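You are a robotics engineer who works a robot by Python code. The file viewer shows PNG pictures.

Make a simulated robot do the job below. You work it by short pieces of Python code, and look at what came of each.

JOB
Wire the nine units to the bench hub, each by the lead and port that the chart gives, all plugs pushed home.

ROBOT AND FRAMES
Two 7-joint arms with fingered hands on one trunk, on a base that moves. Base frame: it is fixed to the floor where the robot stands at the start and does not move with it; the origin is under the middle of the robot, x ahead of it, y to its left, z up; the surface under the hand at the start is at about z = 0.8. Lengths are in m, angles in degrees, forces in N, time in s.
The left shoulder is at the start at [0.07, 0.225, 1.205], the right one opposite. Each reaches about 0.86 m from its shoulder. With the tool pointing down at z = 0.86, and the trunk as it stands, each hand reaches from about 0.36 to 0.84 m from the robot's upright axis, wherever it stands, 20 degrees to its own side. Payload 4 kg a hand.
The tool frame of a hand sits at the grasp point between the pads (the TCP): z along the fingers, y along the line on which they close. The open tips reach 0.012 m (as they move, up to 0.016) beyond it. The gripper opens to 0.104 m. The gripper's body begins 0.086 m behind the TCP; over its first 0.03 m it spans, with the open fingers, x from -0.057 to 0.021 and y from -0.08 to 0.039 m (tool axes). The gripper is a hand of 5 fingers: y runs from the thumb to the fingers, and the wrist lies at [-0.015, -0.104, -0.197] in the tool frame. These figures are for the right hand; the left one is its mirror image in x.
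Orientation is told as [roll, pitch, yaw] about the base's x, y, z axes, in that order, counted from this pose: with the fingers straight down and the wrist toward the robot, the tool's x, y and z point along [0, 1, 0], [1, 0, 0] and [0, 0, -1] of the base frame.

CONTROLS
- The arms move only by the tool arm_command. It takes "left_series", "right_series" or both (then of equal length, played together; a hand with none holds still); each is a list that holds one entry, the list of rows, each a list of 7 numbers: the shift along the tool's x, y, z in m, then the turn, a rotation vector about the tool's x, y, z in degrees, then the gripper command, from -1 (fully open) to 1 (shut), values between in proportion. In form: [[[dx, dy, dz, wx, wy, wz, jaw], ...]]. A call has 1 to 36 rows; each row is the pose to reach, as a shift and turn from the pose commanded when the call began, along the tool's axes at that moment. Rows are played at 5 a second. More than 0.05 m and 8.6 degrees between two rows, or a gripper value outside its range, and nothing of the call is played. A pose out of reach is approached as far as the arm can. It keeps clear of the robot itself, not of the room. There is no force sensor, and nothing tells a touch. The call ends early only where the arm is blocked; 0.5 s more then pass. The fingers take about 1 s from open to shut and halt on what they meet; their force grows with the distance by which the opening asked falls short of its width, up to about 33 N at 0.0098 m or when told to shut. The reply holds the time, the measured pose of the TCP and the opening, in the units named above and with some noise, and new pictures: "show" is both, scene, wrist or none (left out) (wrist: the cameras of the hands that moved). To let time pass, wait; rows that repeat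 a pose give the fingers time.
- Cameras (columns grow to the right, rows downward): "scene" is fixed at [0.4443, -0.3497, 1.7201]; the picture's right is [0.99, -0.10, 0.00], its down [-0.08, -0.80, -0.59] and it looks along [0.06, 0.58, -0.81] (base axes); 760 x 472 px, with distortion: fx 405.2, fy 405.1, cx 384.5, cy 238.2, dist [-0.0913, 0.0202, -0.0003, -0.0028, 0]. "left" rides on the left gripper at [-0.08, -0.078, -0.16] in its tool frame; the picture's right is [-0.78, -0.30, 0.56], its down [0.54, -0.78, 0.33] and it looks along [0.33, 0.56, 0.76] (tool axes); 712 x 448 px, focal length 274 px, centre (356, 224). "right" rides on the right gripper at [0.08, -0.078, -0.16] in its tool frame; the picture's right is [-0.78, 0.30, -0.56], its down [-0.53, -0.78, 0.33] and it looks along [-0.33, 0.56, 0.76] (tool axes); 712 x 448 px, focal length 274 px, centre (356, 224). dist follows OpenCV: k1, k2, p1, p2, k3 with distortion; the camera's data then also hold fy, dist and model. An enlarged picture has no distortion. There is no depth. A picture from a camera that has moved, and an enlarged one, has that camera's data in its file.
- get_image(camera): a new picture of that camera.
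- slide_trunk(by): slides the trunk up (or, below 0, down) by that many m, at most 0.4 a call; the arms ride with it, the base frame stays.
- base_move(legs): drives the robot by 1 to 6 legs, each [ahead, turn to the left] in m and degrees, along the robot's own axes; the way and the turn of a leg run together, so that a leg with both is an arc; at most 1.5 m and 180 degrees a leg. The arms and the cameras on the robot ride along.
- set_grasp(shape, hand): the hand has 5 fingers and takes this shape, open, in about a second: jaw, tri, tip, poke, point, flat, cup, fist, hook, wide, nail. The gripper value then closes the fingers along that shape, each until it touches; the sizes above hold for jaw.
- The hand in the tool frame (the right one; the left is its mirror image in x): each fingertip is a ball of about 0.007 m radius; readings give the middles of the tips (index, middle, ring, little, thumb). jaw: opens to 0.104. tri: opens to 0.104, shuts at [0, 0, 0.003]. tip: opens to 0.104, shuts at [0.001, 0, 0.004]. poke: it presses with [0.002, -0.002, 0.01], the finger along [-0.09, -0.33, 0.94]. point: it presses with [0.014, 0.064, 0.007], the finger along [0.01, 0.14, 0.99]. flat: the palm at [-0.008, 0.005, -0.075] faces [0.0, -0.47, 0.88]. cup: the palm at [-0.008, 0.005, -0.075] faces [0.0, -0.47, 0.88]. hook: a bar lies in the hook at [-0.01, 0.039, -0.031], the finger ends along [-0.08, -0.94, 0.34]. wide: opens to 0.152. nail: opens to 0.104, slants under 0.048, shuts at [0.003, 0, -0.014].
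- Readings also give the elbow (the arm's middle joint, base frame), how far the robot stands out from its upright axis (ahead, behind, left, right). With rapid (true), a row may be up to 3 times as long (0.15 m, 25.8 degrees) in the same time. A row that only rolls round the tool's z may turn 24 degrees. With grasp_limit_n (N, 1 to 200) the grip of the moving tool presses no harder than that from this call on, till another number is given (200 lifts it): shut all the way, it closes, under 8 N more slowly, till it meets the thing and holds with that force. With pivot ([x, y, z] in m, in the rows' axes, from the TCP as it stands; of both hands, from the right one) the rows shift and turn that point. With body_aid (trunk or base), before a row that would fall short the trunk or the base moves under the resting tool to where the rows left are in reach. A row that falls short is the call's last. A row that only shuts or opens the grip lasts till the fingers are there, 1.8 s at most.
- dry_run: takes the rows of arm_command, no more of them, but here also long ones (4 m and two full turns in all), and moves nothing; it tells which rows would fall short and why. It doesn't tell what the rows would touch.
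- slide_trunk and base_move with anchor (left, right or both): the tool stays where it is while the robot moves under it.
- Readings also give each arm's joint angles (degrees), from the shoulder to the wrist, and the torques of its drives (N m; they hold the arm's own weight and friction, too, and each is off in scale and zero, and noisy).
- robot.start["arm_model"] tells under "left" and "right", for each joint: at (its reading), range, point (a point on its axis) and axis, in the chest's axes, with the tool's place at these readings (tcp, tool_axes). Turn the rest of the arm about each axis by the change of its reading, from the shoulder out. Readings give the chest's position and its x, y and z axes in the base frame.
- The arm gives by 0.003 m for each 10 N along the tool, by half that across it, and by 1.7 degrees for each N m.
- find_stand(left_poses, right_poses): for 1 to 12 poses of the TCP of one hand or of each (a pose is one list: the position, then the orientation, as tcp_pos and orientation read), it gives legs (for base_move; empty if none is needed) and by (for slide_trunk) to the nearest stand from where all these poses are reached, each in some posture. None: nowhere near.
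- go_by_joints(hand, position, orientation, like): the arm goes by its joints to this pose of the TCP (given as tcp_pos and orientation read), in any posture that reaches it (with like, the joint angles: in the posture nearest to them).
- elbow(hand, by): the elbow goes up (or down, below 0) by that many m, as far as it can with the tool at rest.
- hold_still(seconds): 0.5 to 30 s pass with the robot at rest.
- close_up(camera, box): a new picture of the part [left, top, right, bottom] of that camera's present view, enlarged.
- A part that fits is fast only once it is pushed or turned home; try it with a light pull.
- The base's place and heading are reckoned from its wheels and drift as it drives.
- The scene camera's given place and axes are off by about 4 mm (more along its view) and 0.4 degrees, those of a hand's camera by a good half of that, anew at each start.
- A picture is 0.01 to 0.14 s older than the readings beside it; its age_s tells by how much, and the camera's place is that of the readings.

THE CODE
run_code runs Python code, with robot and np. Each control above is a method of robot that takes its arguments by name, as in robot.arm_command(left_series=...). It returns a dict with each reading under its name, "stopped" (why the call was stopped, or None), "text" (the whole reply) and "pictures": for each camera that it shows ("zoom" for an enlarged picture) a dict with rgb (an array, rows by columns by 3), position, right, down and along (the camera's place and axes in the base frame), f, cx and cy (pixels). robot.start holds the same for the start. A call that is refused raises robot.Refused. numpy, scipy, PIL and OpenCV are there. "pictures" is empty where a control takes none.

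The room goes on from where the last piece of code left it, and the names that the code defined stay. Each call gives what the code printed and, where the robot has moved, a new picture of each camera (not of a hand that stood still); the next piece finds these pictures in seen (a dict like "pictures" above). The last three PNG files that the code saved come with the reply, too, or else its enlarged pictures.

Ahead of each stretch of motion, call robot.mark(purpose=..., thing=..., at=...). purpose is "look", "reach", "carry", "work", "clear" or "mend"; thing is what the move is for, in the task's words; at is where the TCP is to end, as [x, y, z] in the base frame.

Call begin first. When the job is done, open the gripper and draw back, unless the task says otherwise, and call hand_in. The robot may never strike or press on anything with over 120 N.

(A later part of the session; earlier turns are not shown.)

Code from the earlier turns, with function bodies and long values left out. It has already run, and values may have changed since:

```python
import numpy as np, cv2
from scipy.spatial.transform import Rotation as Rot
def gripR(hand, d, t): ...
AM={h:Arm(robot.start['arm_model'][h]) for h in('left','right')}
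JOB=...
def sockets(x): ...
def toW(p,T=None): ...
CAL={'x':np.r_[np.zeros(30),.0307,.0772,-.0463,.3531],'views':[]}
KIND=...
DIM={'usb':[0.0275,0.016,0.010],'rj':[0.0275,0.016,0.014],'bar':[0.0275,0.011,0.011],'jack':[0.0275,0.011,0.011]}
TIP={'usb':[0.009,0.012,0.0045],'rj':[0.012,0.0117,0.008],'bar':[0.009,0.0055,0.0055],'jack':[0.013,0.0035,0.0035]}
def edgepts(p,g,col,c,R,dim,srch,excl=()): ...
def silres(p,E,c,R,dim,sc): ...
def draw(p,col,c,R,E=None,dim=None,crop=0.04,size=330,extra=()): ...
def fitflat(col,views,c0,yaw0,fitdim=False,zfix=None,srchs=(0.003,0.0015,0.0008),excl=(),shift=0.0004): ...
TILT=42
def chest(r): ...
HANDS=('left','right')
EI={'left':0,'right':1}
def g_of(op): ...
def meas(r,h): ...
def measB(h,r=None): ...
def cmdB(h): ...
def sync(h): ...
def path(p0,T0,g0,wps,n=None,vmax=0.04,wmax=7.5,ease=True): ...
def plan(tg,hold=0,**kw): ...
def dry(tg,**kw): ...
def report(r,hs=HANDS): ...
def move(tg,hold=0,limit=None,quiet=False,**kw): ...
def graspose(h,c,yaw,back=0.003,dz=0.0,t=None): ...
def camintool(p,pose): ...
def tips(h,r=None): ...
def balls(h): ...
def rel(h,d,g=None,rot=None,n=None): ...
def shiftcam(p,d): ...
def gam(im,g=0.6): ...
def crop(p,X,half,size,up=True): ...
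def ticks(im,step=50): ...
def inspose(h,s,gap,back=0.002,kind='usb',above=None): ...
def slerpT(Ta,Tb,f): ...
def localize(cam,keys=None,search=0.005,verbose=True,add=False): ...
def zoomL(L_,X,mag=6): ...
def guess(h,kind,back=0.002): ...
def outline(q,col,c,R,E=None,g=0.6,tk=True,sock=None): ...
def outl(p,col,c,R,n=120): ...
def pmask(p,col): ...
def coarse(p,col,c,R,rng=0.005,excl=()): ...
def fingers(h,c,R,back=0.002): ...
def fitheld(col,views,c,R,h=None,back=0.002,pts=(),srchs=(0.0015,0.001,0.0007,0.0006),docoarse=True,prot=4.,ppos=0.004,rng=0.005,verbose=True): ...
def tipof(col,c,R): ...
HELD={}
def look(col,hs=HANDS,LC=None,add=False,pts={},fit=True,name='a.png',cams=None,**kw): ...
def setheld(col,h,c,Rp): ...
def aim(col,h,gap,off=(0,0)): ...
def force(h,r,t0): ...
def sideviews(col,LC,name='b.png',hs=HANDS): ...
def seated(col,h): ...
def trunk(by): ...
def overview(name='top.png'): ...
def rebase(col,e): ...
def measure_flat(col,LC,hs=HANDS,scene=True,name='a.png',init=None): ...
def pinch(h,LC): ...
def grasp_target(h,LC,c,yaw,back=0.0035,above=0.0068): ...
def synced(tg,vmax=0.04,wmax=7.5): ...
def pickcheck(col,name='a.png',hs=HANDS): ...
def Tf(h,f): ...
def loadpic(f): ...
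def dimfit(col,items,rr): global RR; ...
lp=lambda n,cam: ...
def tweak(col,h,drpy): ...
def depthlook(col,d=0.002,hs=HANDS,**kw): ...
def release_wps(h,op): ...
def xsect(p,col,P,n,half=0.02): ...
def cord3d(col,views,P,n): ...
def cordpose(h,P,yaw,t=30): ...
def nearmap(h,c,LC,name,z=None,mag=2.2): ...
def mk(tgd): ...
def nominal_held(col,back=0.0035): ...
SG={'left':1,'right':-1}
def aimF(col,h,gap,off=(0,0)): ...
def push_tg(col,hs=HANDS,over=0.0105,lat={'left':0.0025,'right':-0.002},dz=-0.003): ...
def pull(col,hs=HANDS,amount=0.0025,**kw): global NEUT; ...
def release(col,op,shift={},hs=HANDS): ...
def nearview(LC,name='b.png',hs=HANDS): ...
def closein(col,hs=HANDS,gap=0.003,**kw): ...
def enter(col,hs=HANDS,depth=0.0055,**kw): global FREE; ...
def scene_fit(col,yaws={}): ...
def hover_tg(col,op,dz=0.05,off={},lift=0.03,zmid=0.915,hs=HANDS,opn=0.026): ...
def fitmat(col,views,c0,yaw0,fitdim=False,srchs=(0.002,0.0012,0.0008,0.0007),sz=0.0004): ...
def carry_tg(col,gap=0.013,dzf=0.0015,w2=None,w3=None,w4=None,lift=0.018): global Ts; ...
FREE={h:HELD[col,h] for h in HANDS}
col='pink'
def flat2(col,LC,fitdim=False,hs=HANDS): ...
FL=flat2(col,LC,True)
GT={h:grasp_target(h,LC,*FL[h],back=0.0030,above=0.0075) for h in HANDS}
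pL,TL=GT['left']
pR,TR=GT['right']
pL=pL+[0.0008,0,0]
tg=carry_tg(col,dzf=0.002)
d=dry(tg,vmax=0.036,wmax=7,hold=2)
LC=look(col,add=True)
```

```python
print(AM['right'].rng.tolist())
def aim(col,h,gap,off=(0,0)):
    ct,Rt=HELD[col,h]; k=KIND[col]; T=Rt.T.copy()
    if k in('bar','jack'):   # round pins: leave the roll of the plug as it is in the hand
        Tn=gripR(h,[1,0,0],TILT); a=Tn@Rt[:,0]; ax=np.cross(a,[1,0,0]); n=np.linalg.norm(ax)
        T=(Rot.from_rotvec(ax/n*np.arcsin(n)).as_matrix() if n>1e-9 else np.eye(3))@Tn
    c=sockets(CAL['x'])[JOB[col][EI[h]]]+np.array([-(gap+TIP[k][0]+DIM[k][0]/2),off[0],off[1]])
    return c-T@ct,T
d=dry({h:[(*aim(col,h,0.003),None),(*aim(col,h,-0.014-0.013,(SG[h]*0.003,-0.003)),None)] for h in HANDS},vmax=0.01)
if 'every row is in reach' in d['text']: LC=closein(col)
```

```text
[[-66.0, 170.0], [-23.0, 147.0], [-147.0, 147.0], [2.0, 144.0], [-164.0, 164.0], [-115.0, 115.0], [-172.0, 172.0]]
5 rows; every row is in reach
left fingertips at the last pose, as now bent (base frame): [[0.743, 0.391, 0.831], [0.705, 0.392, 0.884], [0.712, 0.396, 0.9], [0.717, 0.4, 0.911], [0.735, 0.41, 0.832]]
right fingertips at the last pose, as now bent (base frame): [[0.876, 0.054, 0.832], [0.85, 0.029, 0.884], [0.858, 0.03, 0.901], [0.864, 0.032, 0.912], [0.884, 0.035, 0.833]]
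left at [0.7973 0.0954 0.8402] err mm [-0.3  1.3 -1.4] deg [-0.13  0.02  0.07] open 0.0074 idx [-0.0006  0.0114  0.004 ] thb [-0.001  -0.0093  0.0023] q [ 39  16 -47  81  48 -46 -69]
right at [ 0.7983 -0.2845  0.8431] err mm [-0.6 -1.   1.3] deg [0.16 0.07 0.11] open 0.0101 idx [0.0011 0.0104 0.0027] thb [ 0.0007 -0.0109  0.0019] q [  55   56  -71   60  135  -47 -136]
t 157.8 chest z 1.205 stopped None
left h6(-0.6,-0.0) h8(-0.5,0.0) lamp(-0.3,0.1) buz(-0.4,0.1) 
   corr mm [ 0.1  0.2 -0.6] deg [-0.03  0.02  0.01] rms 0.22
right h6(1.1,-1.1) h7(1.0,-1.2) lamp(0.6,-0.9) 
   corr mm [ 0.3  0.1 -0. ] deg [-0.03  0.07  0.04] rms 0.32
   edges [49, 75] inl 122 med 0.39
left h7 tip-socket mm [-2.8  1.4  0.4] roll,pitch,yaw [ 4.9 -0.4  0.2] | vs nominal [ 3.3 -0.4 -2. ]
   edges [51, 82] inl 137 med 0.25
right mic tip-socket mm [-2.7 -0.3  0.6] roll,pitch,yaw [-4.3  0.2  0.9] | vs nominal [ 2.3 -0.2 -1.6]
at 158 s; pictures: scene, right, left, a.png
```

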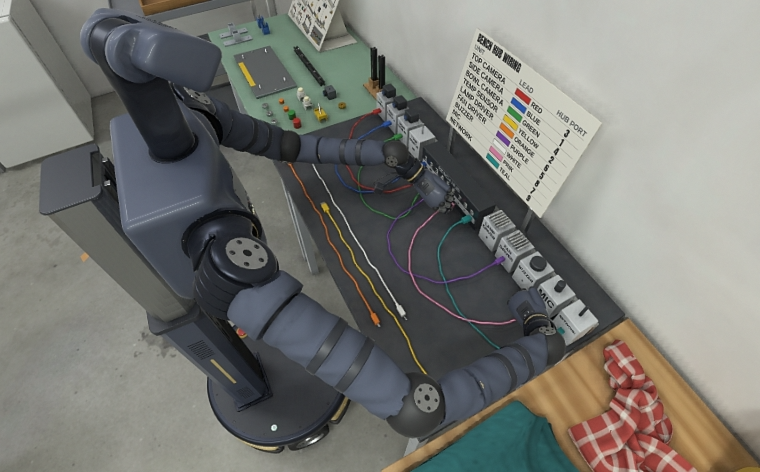

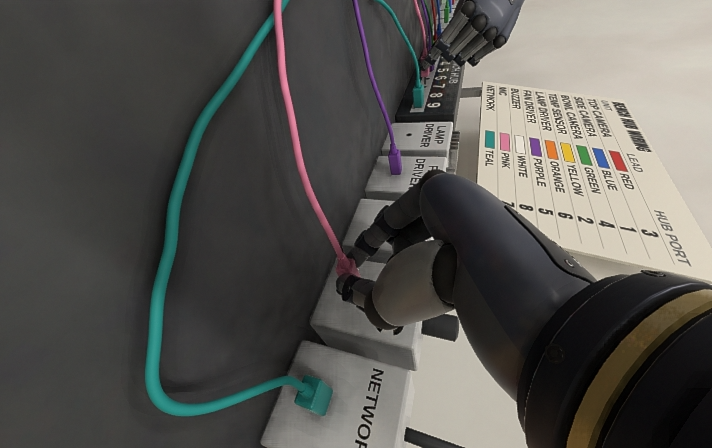

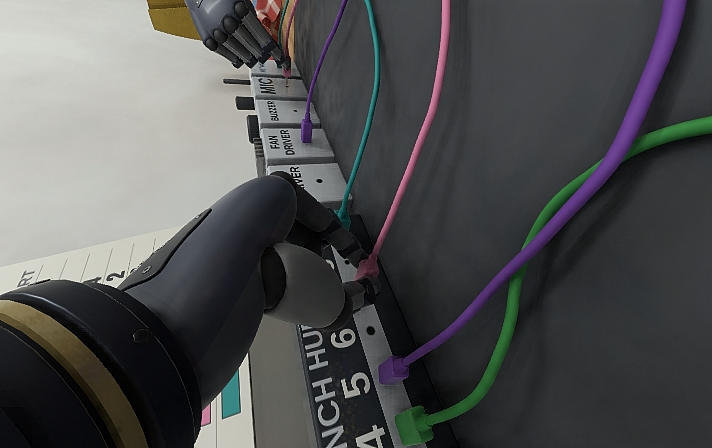

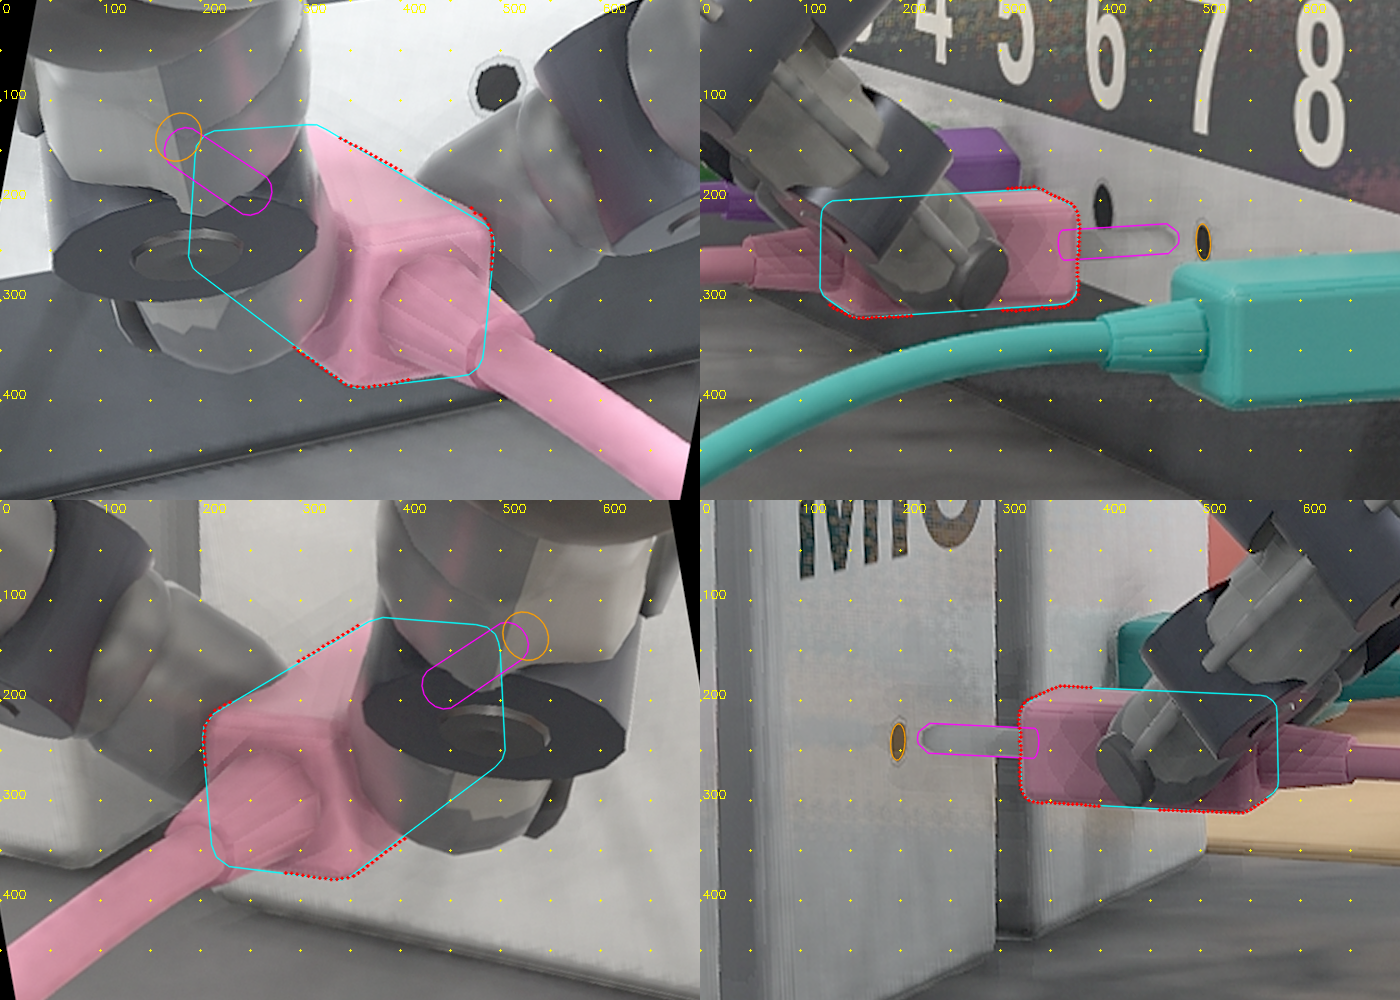

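```python
def enter2(col,o,depth=0.0055,hs=HANDS,**kw):
    global FREE
    FREE={**FREE,**{h:HELD[col,h] for h in hs}}
    r=move({h:[(*aimF(col,h,0.0013,o[h]),None,1.3),(*aimF(col,h,-depth,o[h]),None)] for h in hs},vmax=0.0025,hold=1)
    return depthlook(col,TIP[KIND[col]][0]-depth+0.002,hs=hs,**kw)
LC=enter2(col,{'left':(-0.0001,-0.0002),'right':(0.0,-0.0003)},depth=0.0065)
```

```text
left at [0.8059 0.0936 0.8417] err mm [-1.1  0.9  0.4] deg [-0.13 -0.07 -0.12] open 0.0077 idx [-0.0016  0.0114  0.0036] thb [-0.001  -0.0093  0.0023] q [ 40  15 -47  78  49 -45 -70]
right at [ 0.805  -0.2825  0.8423] err mm [-3.   0.2  1.5] deg [ 0.17 -0.14  0.21] open 0.0101 idx [0.0022 0.0104 0.0026] thb [ 0.0007 -0.0107  0.002 ] q [  55   54  -70   58  134  -47 -136]
t 159.5 chest z 1.2055 stopped None
left h6(-1.7,1.0) h8(-1.9,1.0) lamp(-2.3,1.0) buz(-3.4,1.0) 
   corr mm [ 1.4 -0.  -1.2] deg [ 0.06  0.03 -0.13] rms 0.28
right lamp(-0.7,-1.0) 
   corr mm [ 0.4 -0.1 -0.1] deg [0.03 0.1  0.03] rms 0.1
   edges [46, 64] inl 102 med 0.5
left h7 tip-socket mm [ 4.9 -0.9  0.6] roll,pitch,yaw [22.1  0.4 -2.1] | vs nominal [ 1.8 -0.2 -1. ]
   edges [47, 79] inl 130 med 0.3
right mic tip-socket mm [ 2.6 -1.7  0.9] roll,pitch,yaw [-5.6 -0.6 -0.7] | vs nominal [-1.7 -1.6 -0.7]
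at 160 s; pictures: scene, right, left, a.png
```

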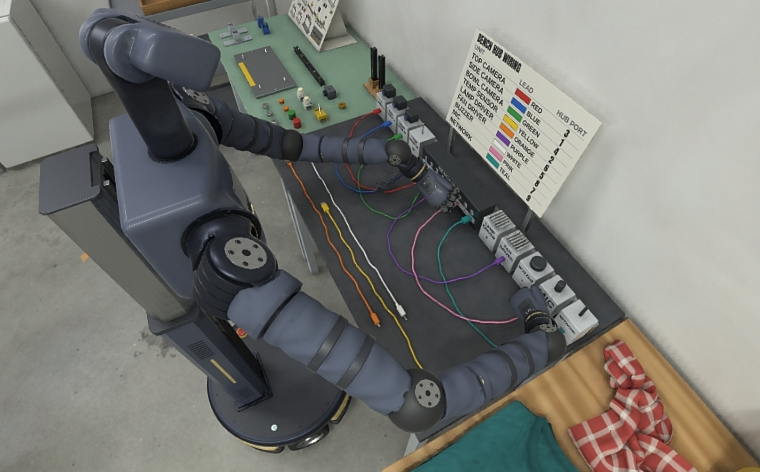

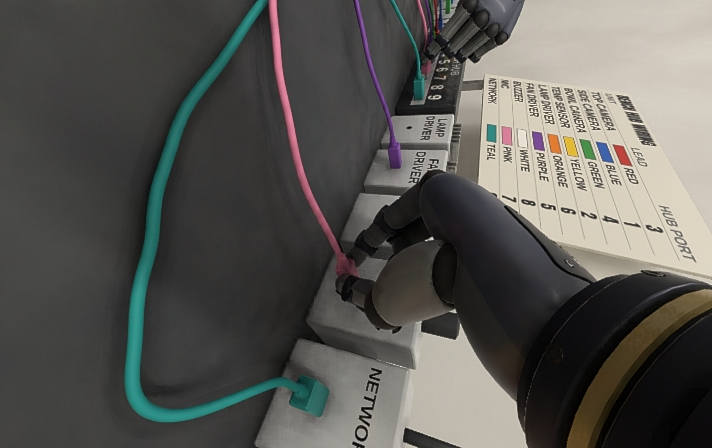

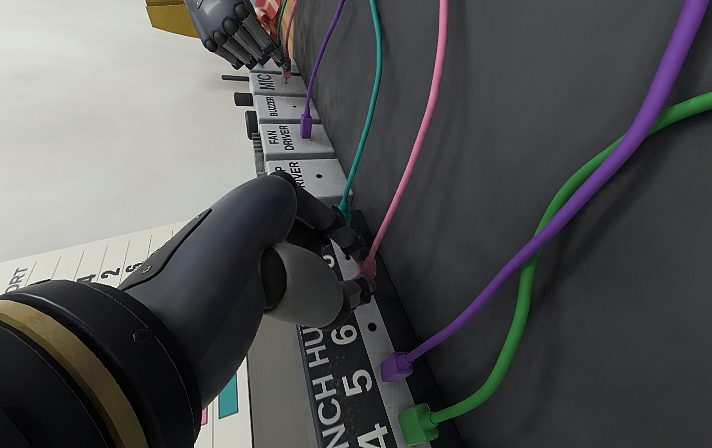

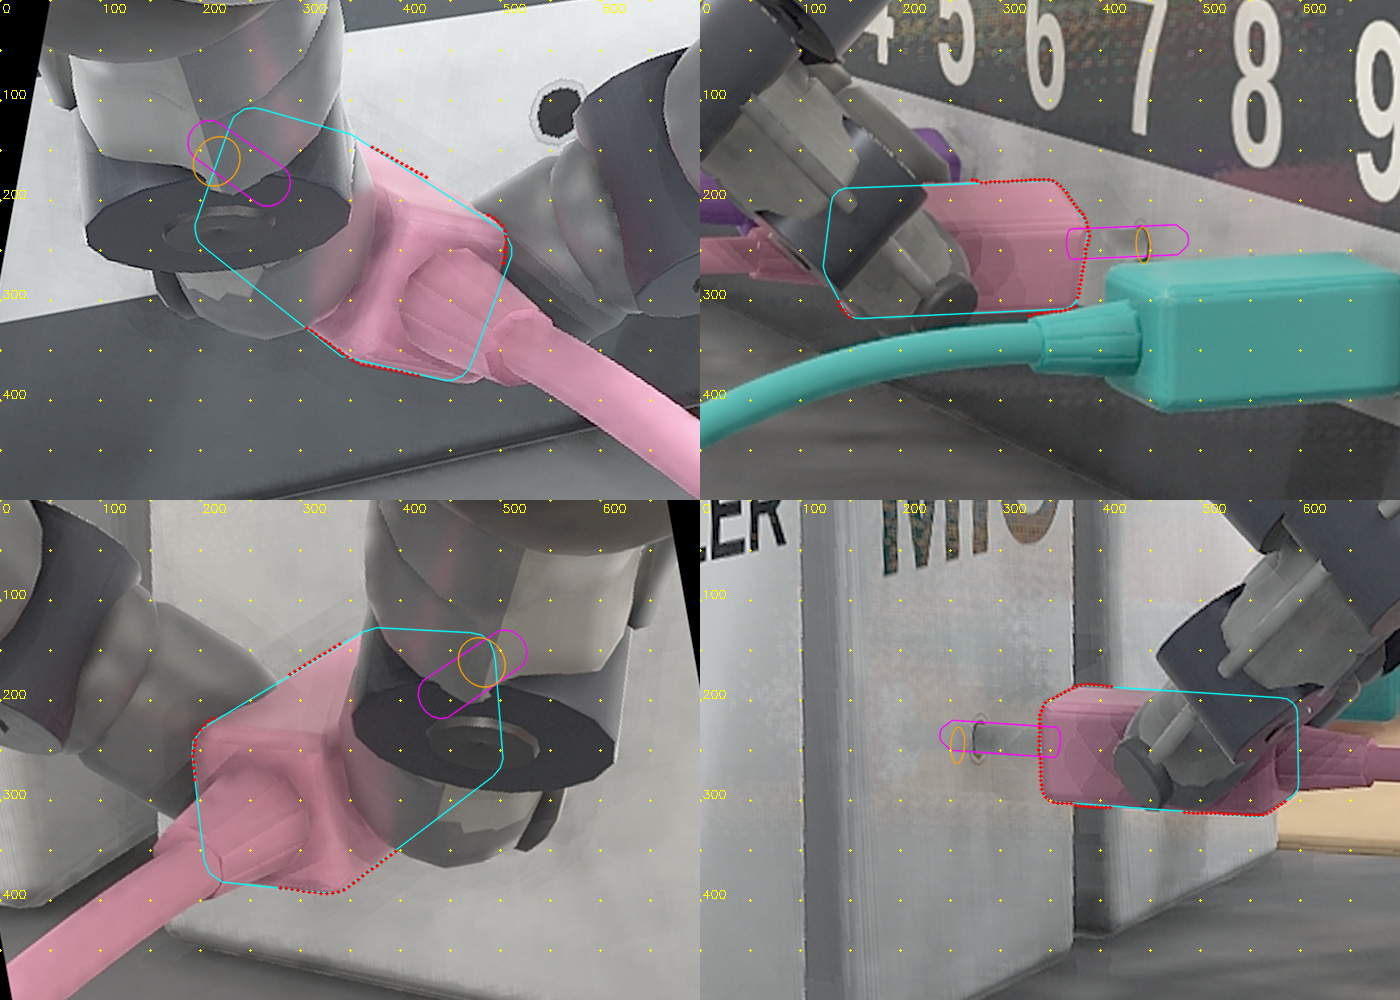

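```python
LC=look(col,prot=12.); sideviews(col,LC); r=robot.get_image(camera='left'); print(r.get('left_fingertips'),r.get('left_opening'),r.get('clock'), list(r.keys()))
```

```text
left h6(-1.7,1.0) h8(-1.9,1.0) lamp(-2.4,1.0) buz(-3.4,0.9) 
   corr mm [ 1.1  0.9 -0.2] deg [-0.09  0.08 -0.06] rms 0.14
right lamp(-0.7,-1.0) 
   corr mm [ 0.4 -0.1 -0.1] deg [0.03 0.1  0.03] rms 0.1
   edges [35, 63] inl 102 med 0.36
left h7 tip-socket mm [ 5.1 -0.1  0.3] roll,pitch,yaw [21.1  0.7 -0.8] | vs nominal [ 1.9 -0.  -1.2]
   edges [46, 77] inl 117 med 0.68
right mic tip-socket mm [ 4.8 -1.3  0.4] roll,pitch,yaw [-5.2 -1.3 -2.1] | vs nominal [ 0.6 -0.5 -1.6]
None None None ['stopped', 'text', 'taken', 'pictures']
at 160 s; pictures: a.png, b.png
```

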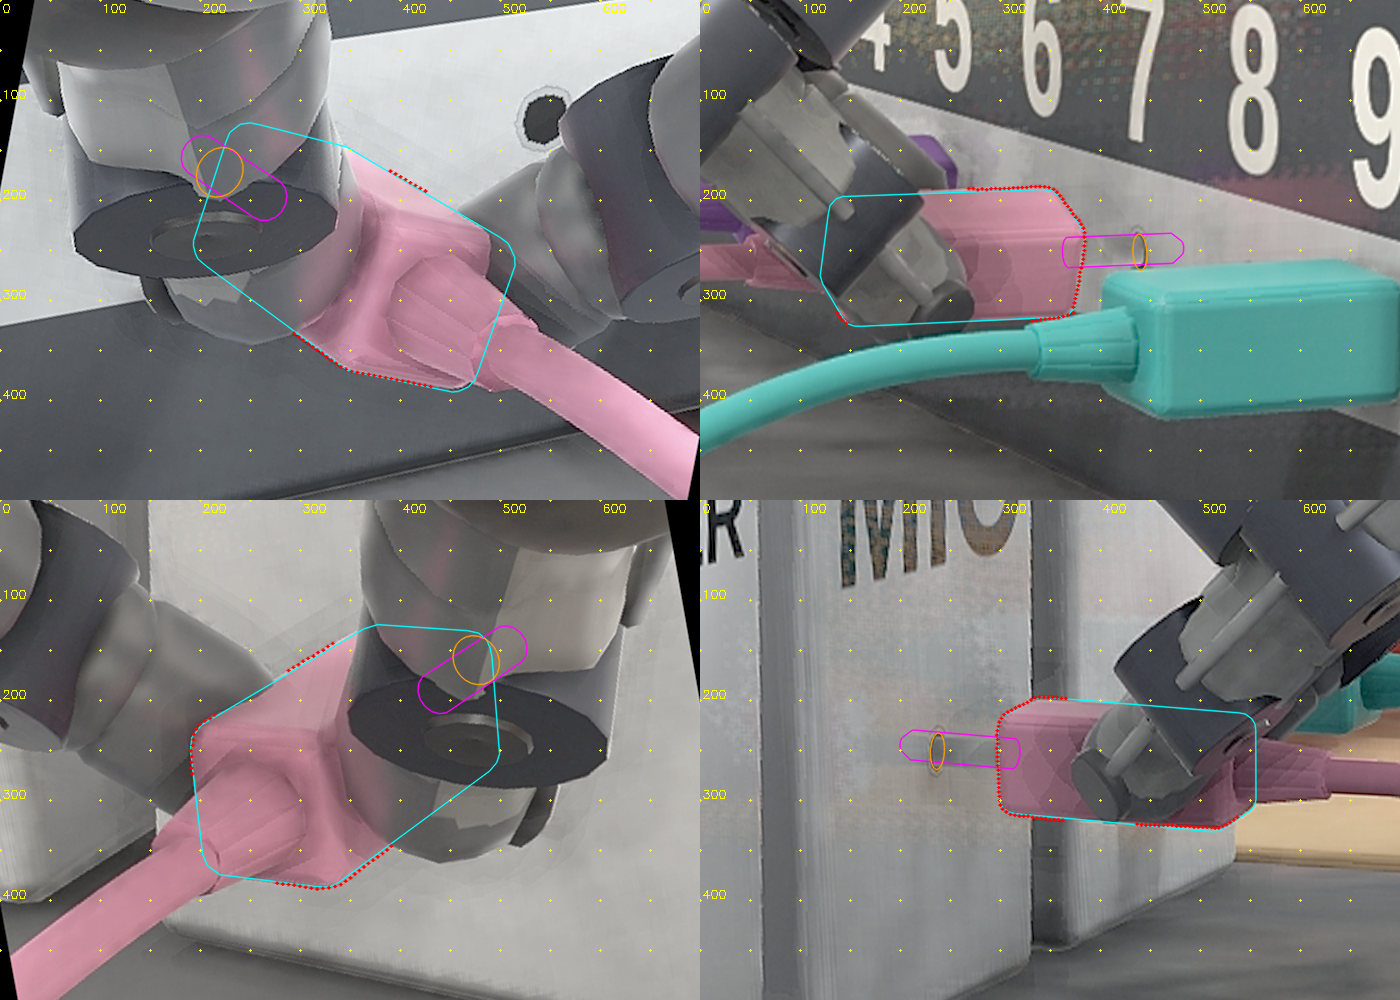

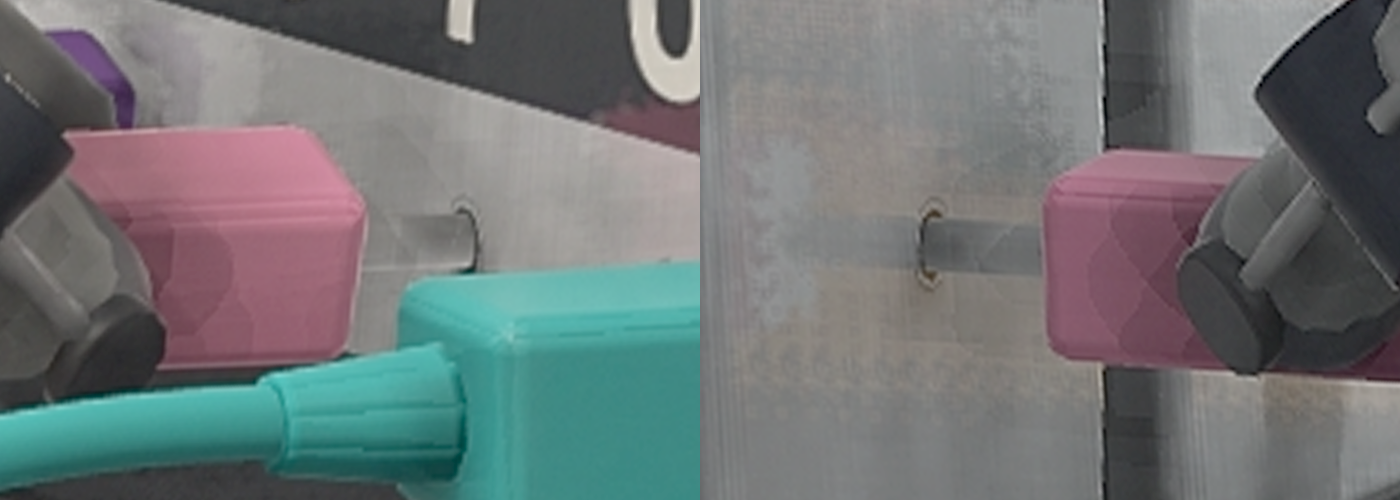

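```python
tg=push_tg(col,over=0.007,lat={'left':0.0018,'right':-0.0015},dz=-0.002)
r=move(tg,vmax=0.0025,hold=1,limit=16)
LC=depthlook(col,0.002,prot=12.); sideviews(col,LC)
```

```text
left at [0.8136 0.0944 0.8425] err mm [-7.9 -0.3  3. ] deg [-0.01  0.22 -0.42] open 0.007 idx [-0.0013  0.0112  0.0044] thb [-0.0038 -0.0081  0.0025] q [ 42  14 -47  75  52 -45 -73]
right at [ 0.8164 -0.2825  0.8417] err mm [-6.1  1.7  2.6] deg [0.16 0.06 0.41] open 0.0115 idx [0.0013 0.0089 0.0037] thb [ 0.002  -0.0121  0.0014] q [  58   52  -73   53  136  -49 -138]
t 161.9 chest z 1.2048 stopped None
left h6(-0.1,1.0) lamp(-0.2,1.1) buz(-0.2,1.1) 
   corr mm [ 0.7 -0.   0.3] deg [ 0.    0.07 -0.04] rms 0.19
right lamp(1.5,0.2) buz(0.6,0.3) temp(4.9,0.7) 
   corr mm [-0.   0.1  0.2] deg [-0.09 -0.06 -0.03] rms 0.35
   edges [49, 65] inl 109 med 0.67
left h7 tip-socket mm [ 9.9 -0.1  0.2] roll,pitch,yaw [-4.8 -1.6  2.4] | vs nominal [-7.7 -3.5 -0.6]
   edges [53, 87] inl 143 med 0.41
right mic tip-socket mm [13.6 -0.4  0.3] roll,pitch,yaw [ 1.3 -2.   0.6] | vs nominal [-5.1  0.6 -0.3]
at 162 s; pictures: scene, right, left, a.png, b.png
```

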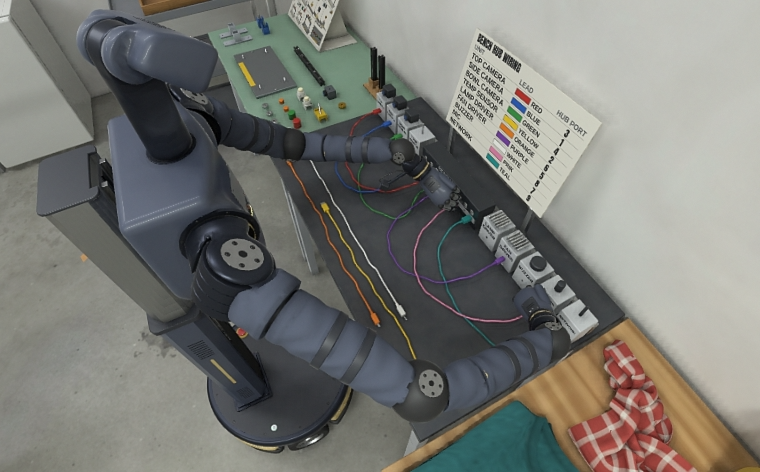

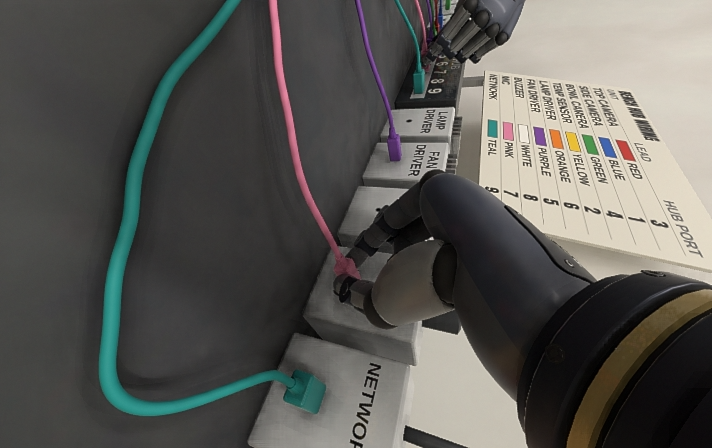

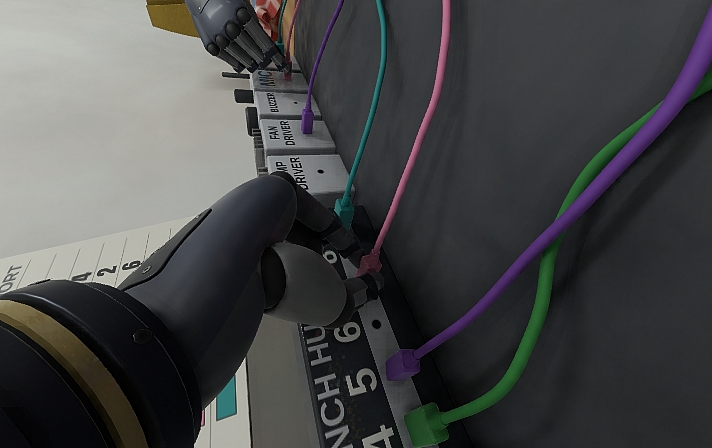

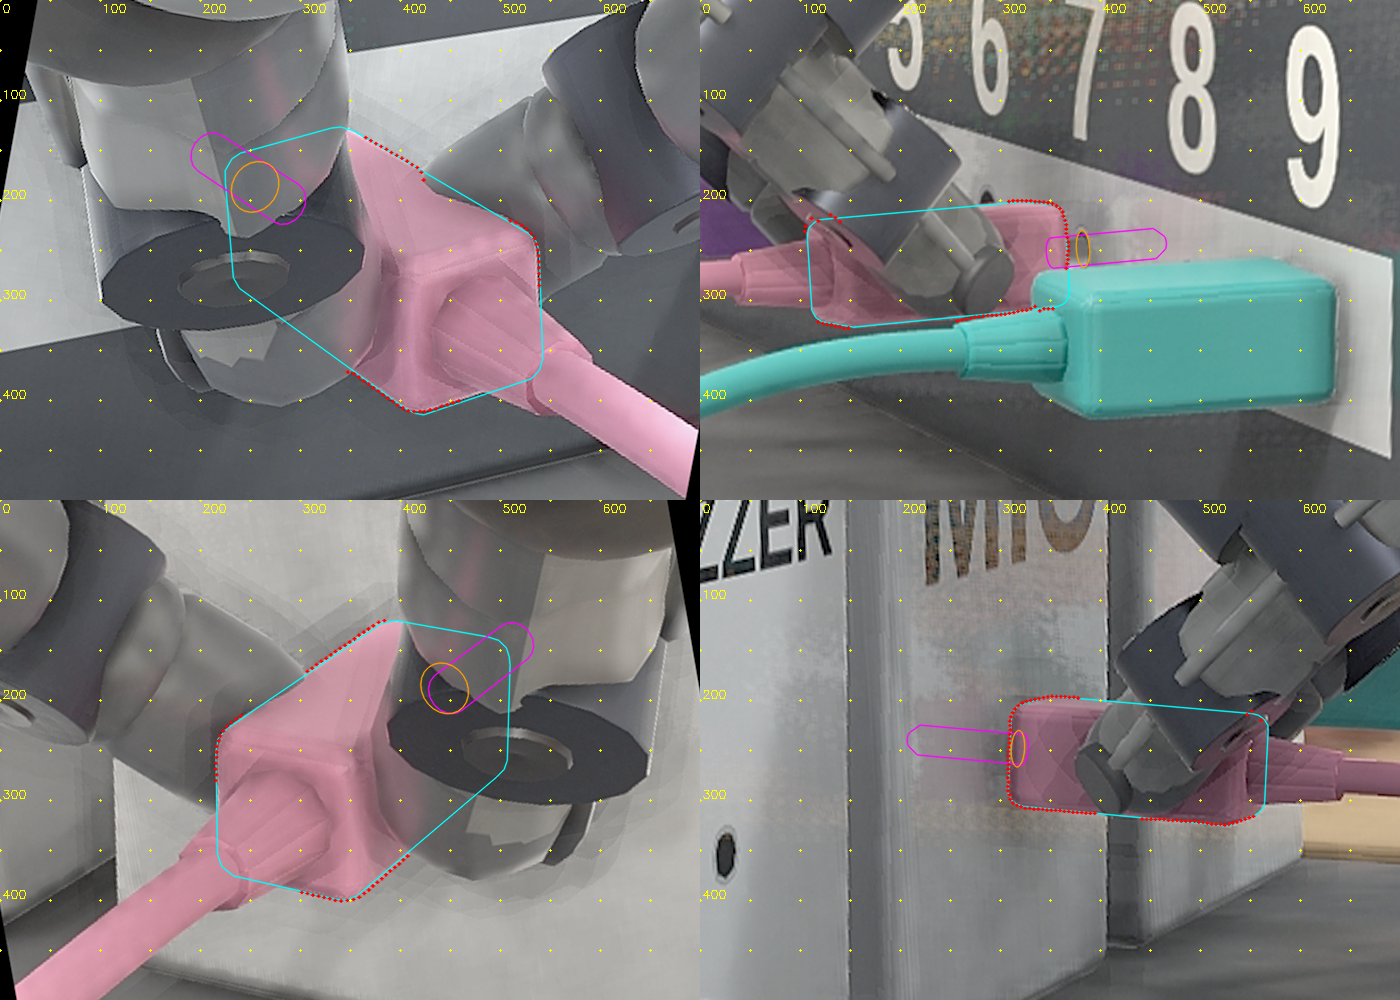

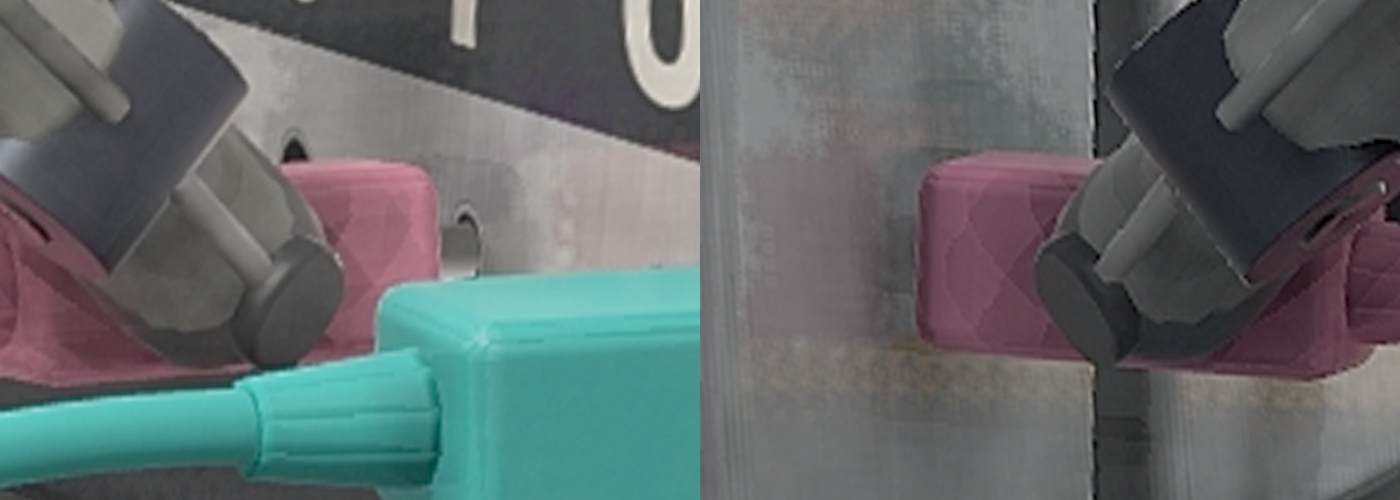

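```python
tg={'left':[rel('left',[0.001,0.0015,0.0003],n=1),rel('left',[0.0045,0.0022,-0.0003])],'right':[rel('right',[0.0005,-0.0001,0],n=1),rel('right',[0.0025,-0.0005,-0.0003])]}
r=move(synced(tg,0.002),vmax=0.002,hold=1,limit=19)
LC=depthlook(col,0.001,prot=12.); sideviews(col,LC)
```

```text
left at [0.8182 0.0946 0.8422] err mm [-7.8 -2.2  3. ] deg [-0.11  0.23 -0.52] open 0.0065 idx [-0.002   0.0111  0.0037] thb [-0.0024 -0.0072  0.0017] q [ 42  14 -47  74  53 -45 -74]
right at [ 0.8176 -0.2823  0.8419] err mm [-7.5  2.4  3.1] deg [0.26 0.06 0.41] open 0.0116 idx [0.0013 0.0089 0.0037] thb [ 0.0013 -0.0111  0.0019] q [  58   51  -73   53  136  -49 -138]
t 162.8 chest z 1.2048 stopped None
left h6(-1.8,-1.3) lamp(-2.6,-1.4) buz(-3.4,-1.6) 
   corr mm [-0.3  1.5 -0.7] deg [-0.05 -0.09  0.  ] rms 0.2
right lamp(-0.0,0.7) buz(0.2,0.8) temp(-0.6,0.8) 
   corr mm [-0.6  0.2 -0.2] deg [ 0.02 -0.04  0.02] rms 0.24
   edges [50, 58] inl 105 med 0.45
left h7 tip-socket mm [14.2 -0.1  0.3] roll,pitch,yaw [-1.5 -1.3  0.7] | vs nominal [-8.  -4.8 -0.1]
   edges [54, 89] inl 144 med 0.26
right mic tip-socket mm [14.2  0.3  0.1] roll,pitch,yaw [ 0.3 -0.7  0.8] | vs nominal [-7.   1.7  0.5]
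at 163 s; pictures: scene, left, a.png, b.png
```

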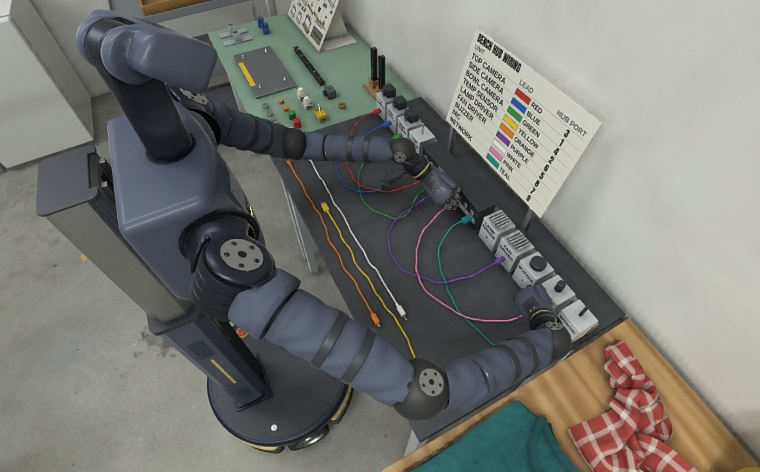

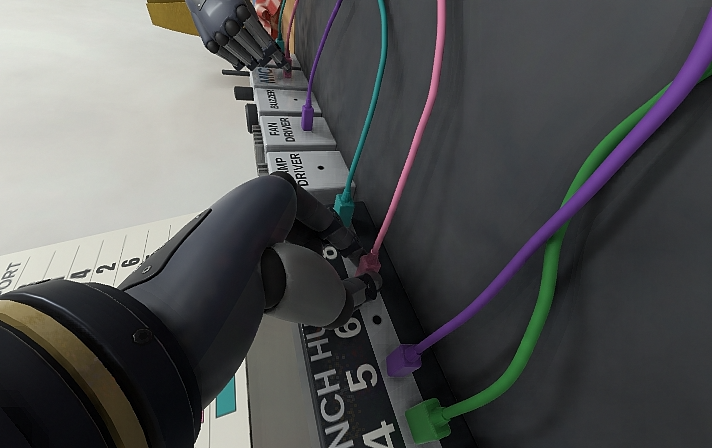

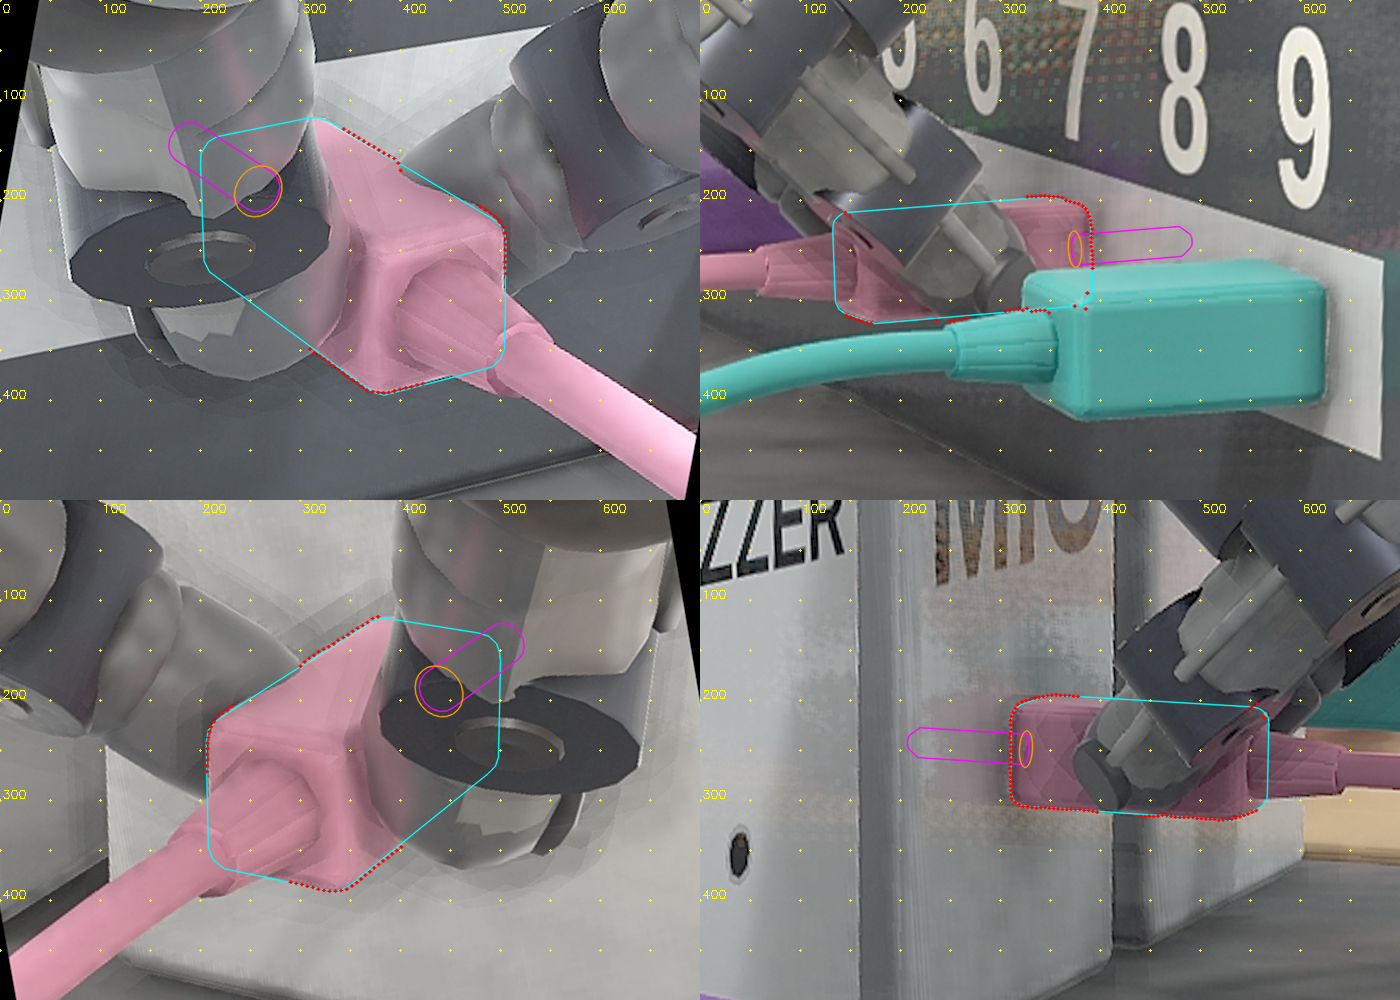

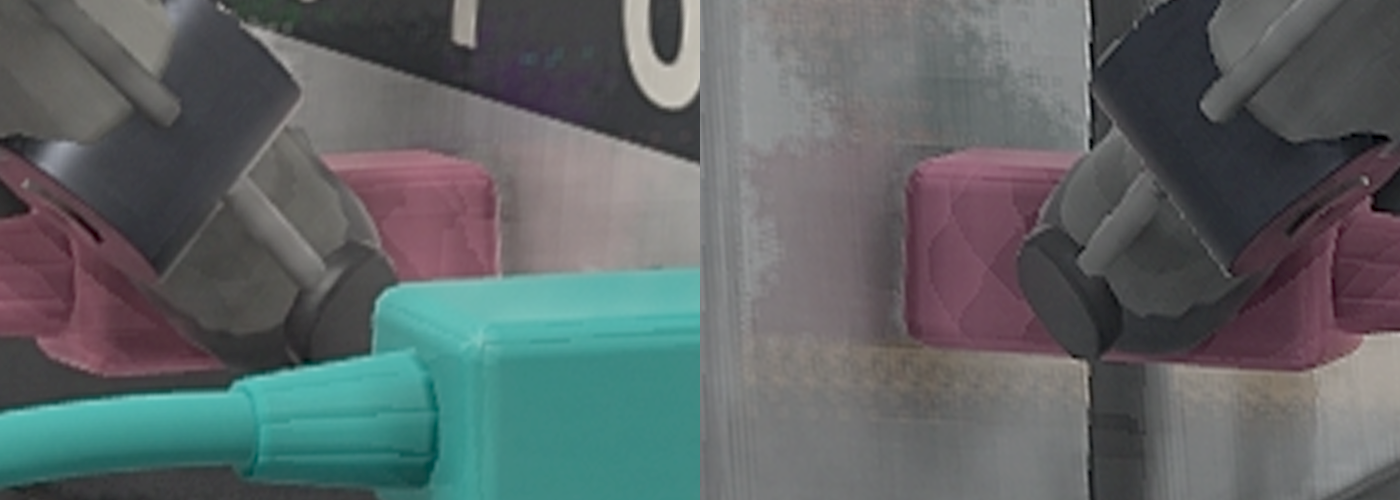

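```python
LC=pull(col,prot=12.)
```

```text
left at [0.8121 0.0955 0.8399] err mm [-1.2  2.  -2.3] deg [ 0.08  0.12 -0.02] open 0.006 idx [-0.0008  0.0103  0.0039] thb [ 0.0038 -0.0091  0.0026] q [ 41  15 -47  77  50 -45 -71]
right at [ 0.8146 -0.2819  0.841 ] err mm [ 1.3  0.6 -0.9] deg [ 0.17 -0.14  0.01] open 0.011 idx [0.0011 0.0091 0.0031] thb [ 0.     -0.0111  0.0022] q [  57   54  -72   56  136  -47 -137]
t 165.1 chest z 1.2045 stopped None
left h6(0.2,0.7) lamp(1.6,0.8) buz(3.0,0.8) 
   corr mm [ 0.4 -0.3 -0.7] deg [ 0.1   0.03 -0.  ] rms 0.24
right lamp(-1.1,-0.9) buz(-0.5,-0.6) 
   corr mm [ 0.2 -0.  -0.3] deg [0.07 0.1  0.04] rms 0.2
   edges [34, 35] inl 59 med 0.6
left h7 tip-socket mm [14.3 -0.1 -1.1] roll,pitch,yaw [ 4.7  3.2 -1.4] | vs nominal [ 4.9 -0.4 -2.3]
   edges [51, 81] inl 136 med 0.45
right mic tip-socket mm [14.1 -0.4  0.3] roll,pitch,yaw [-3.2 -0.3  0. ] | vs nominal [ 4.6 -0.8 -2.3]
at 165 s; pictures: scene, left, a.png, b.png
```

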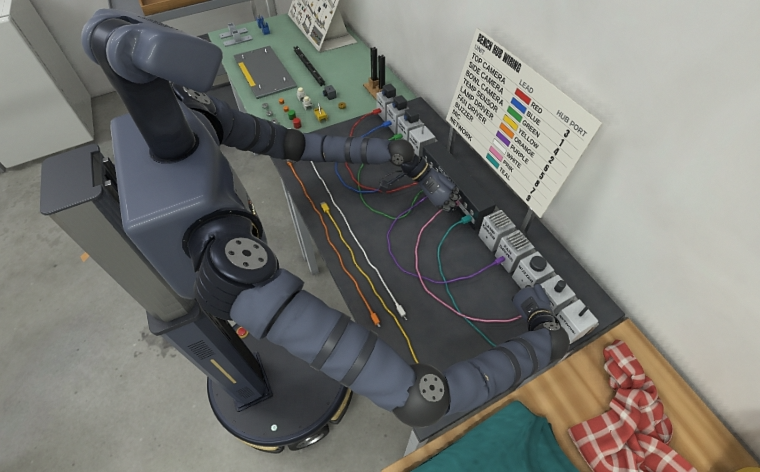

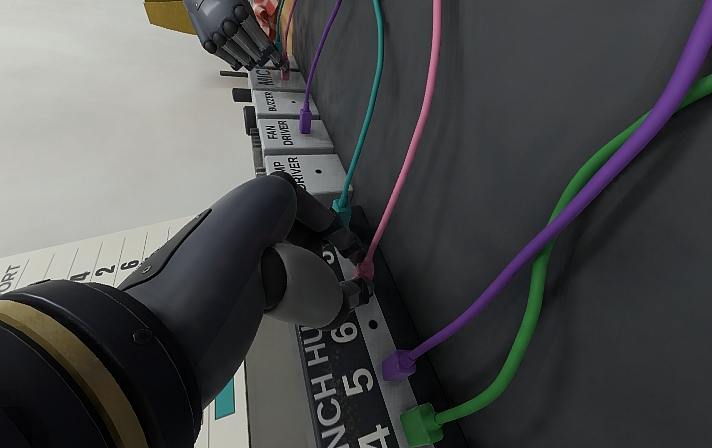

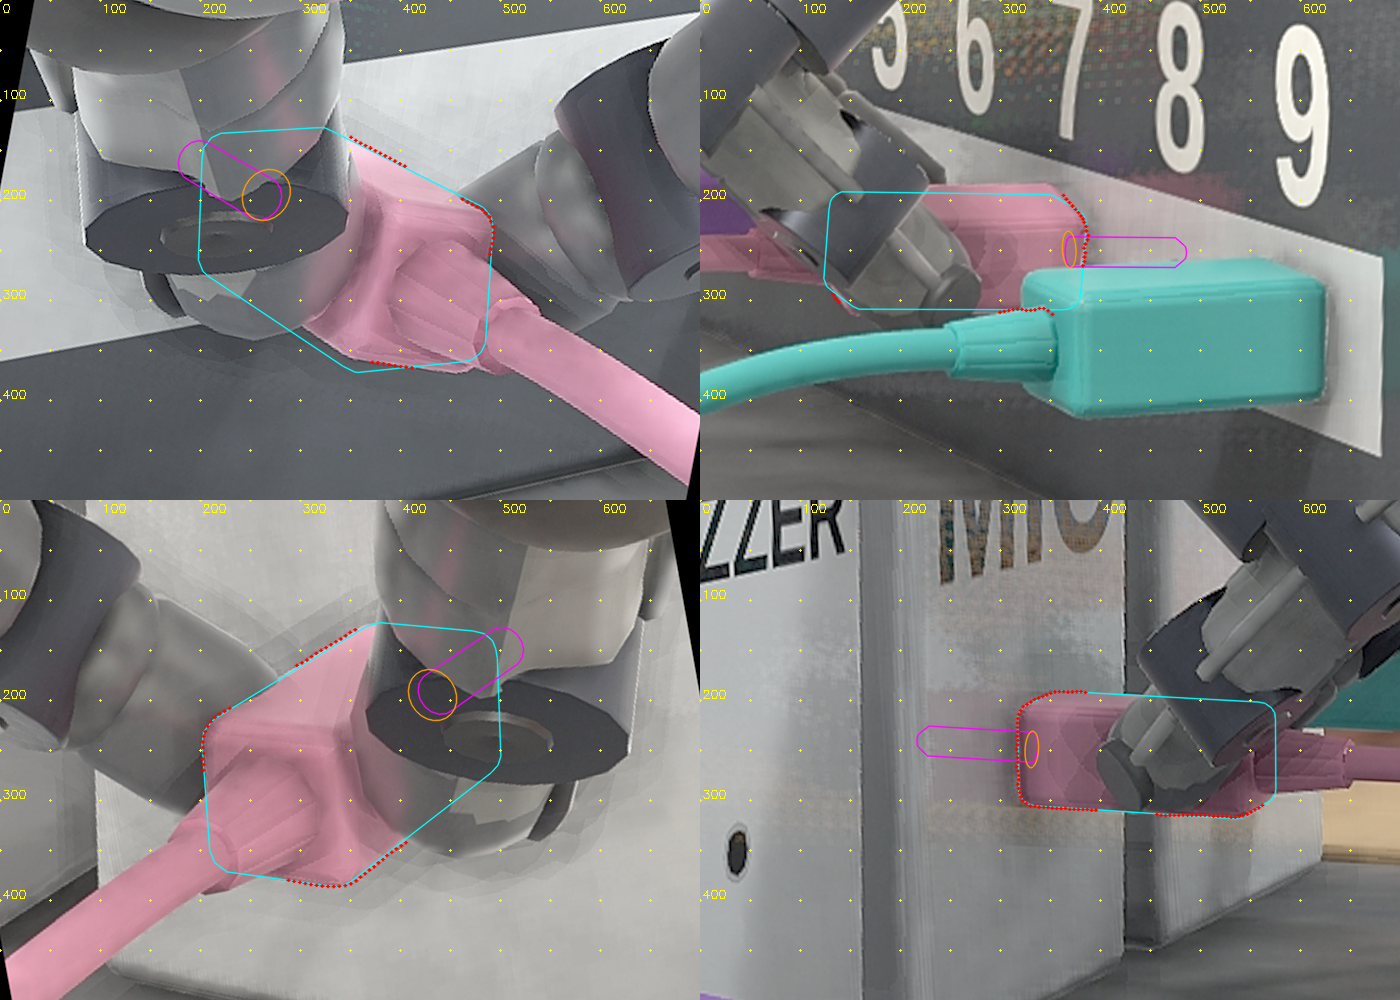

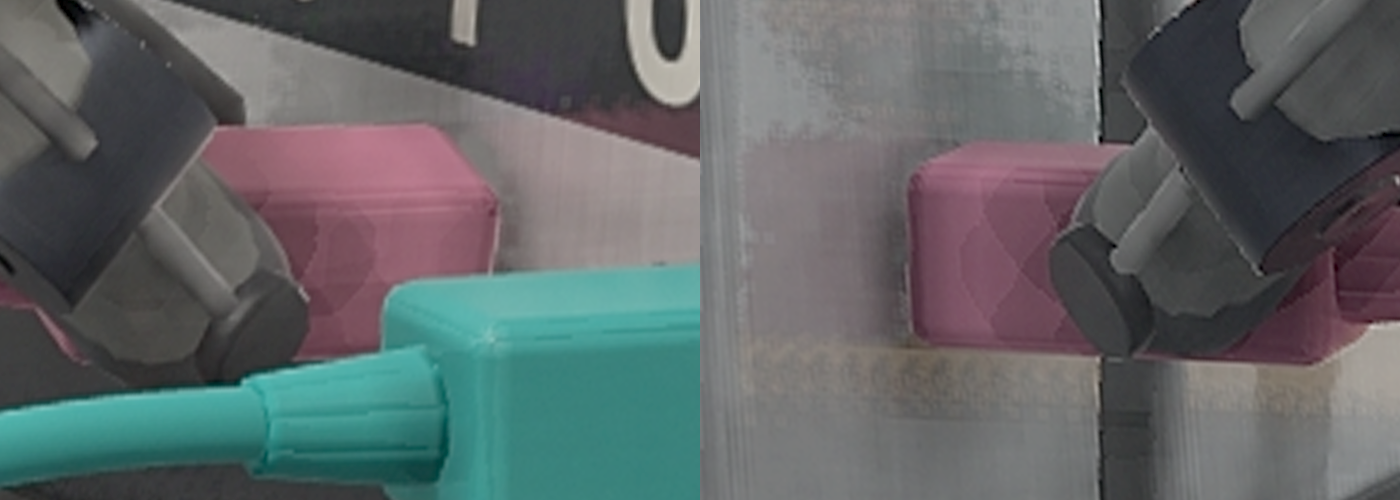

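```python
r=release(col,0.024); report(r); overview()
LC={h:localize(h,verbose=False) for h in HANDS}; nearview(LC); sideviews(col,LC,name='a.png')
```

```text
left at [0.817 0.094 0.842] err mm [0.7 0.5 0.3] deg [-0.13 -0.07 -0.12] open 0.0196 idx [-0.0018  0.0182  0.0038] thb [ 0.0019 -0.017   0.003 ] q [ 42  14 -47  76  51 -45 -72]
right at [ 0.8156 -0.2817  0.8429] err mm [-0.8  0.8  1.5] deg [ 0.17 -0.04  0.11] open 0.0239 idx [0.0008 0.0172 0.0031] thb [-0.0008 -0.018   0.0013] q [  57   53  -72   56  136  -47 -137]
t 166.2 chest z 1.2045 stopped None
at 166 s; pictures: scene, right, left, top.png, b.png, a.png
```

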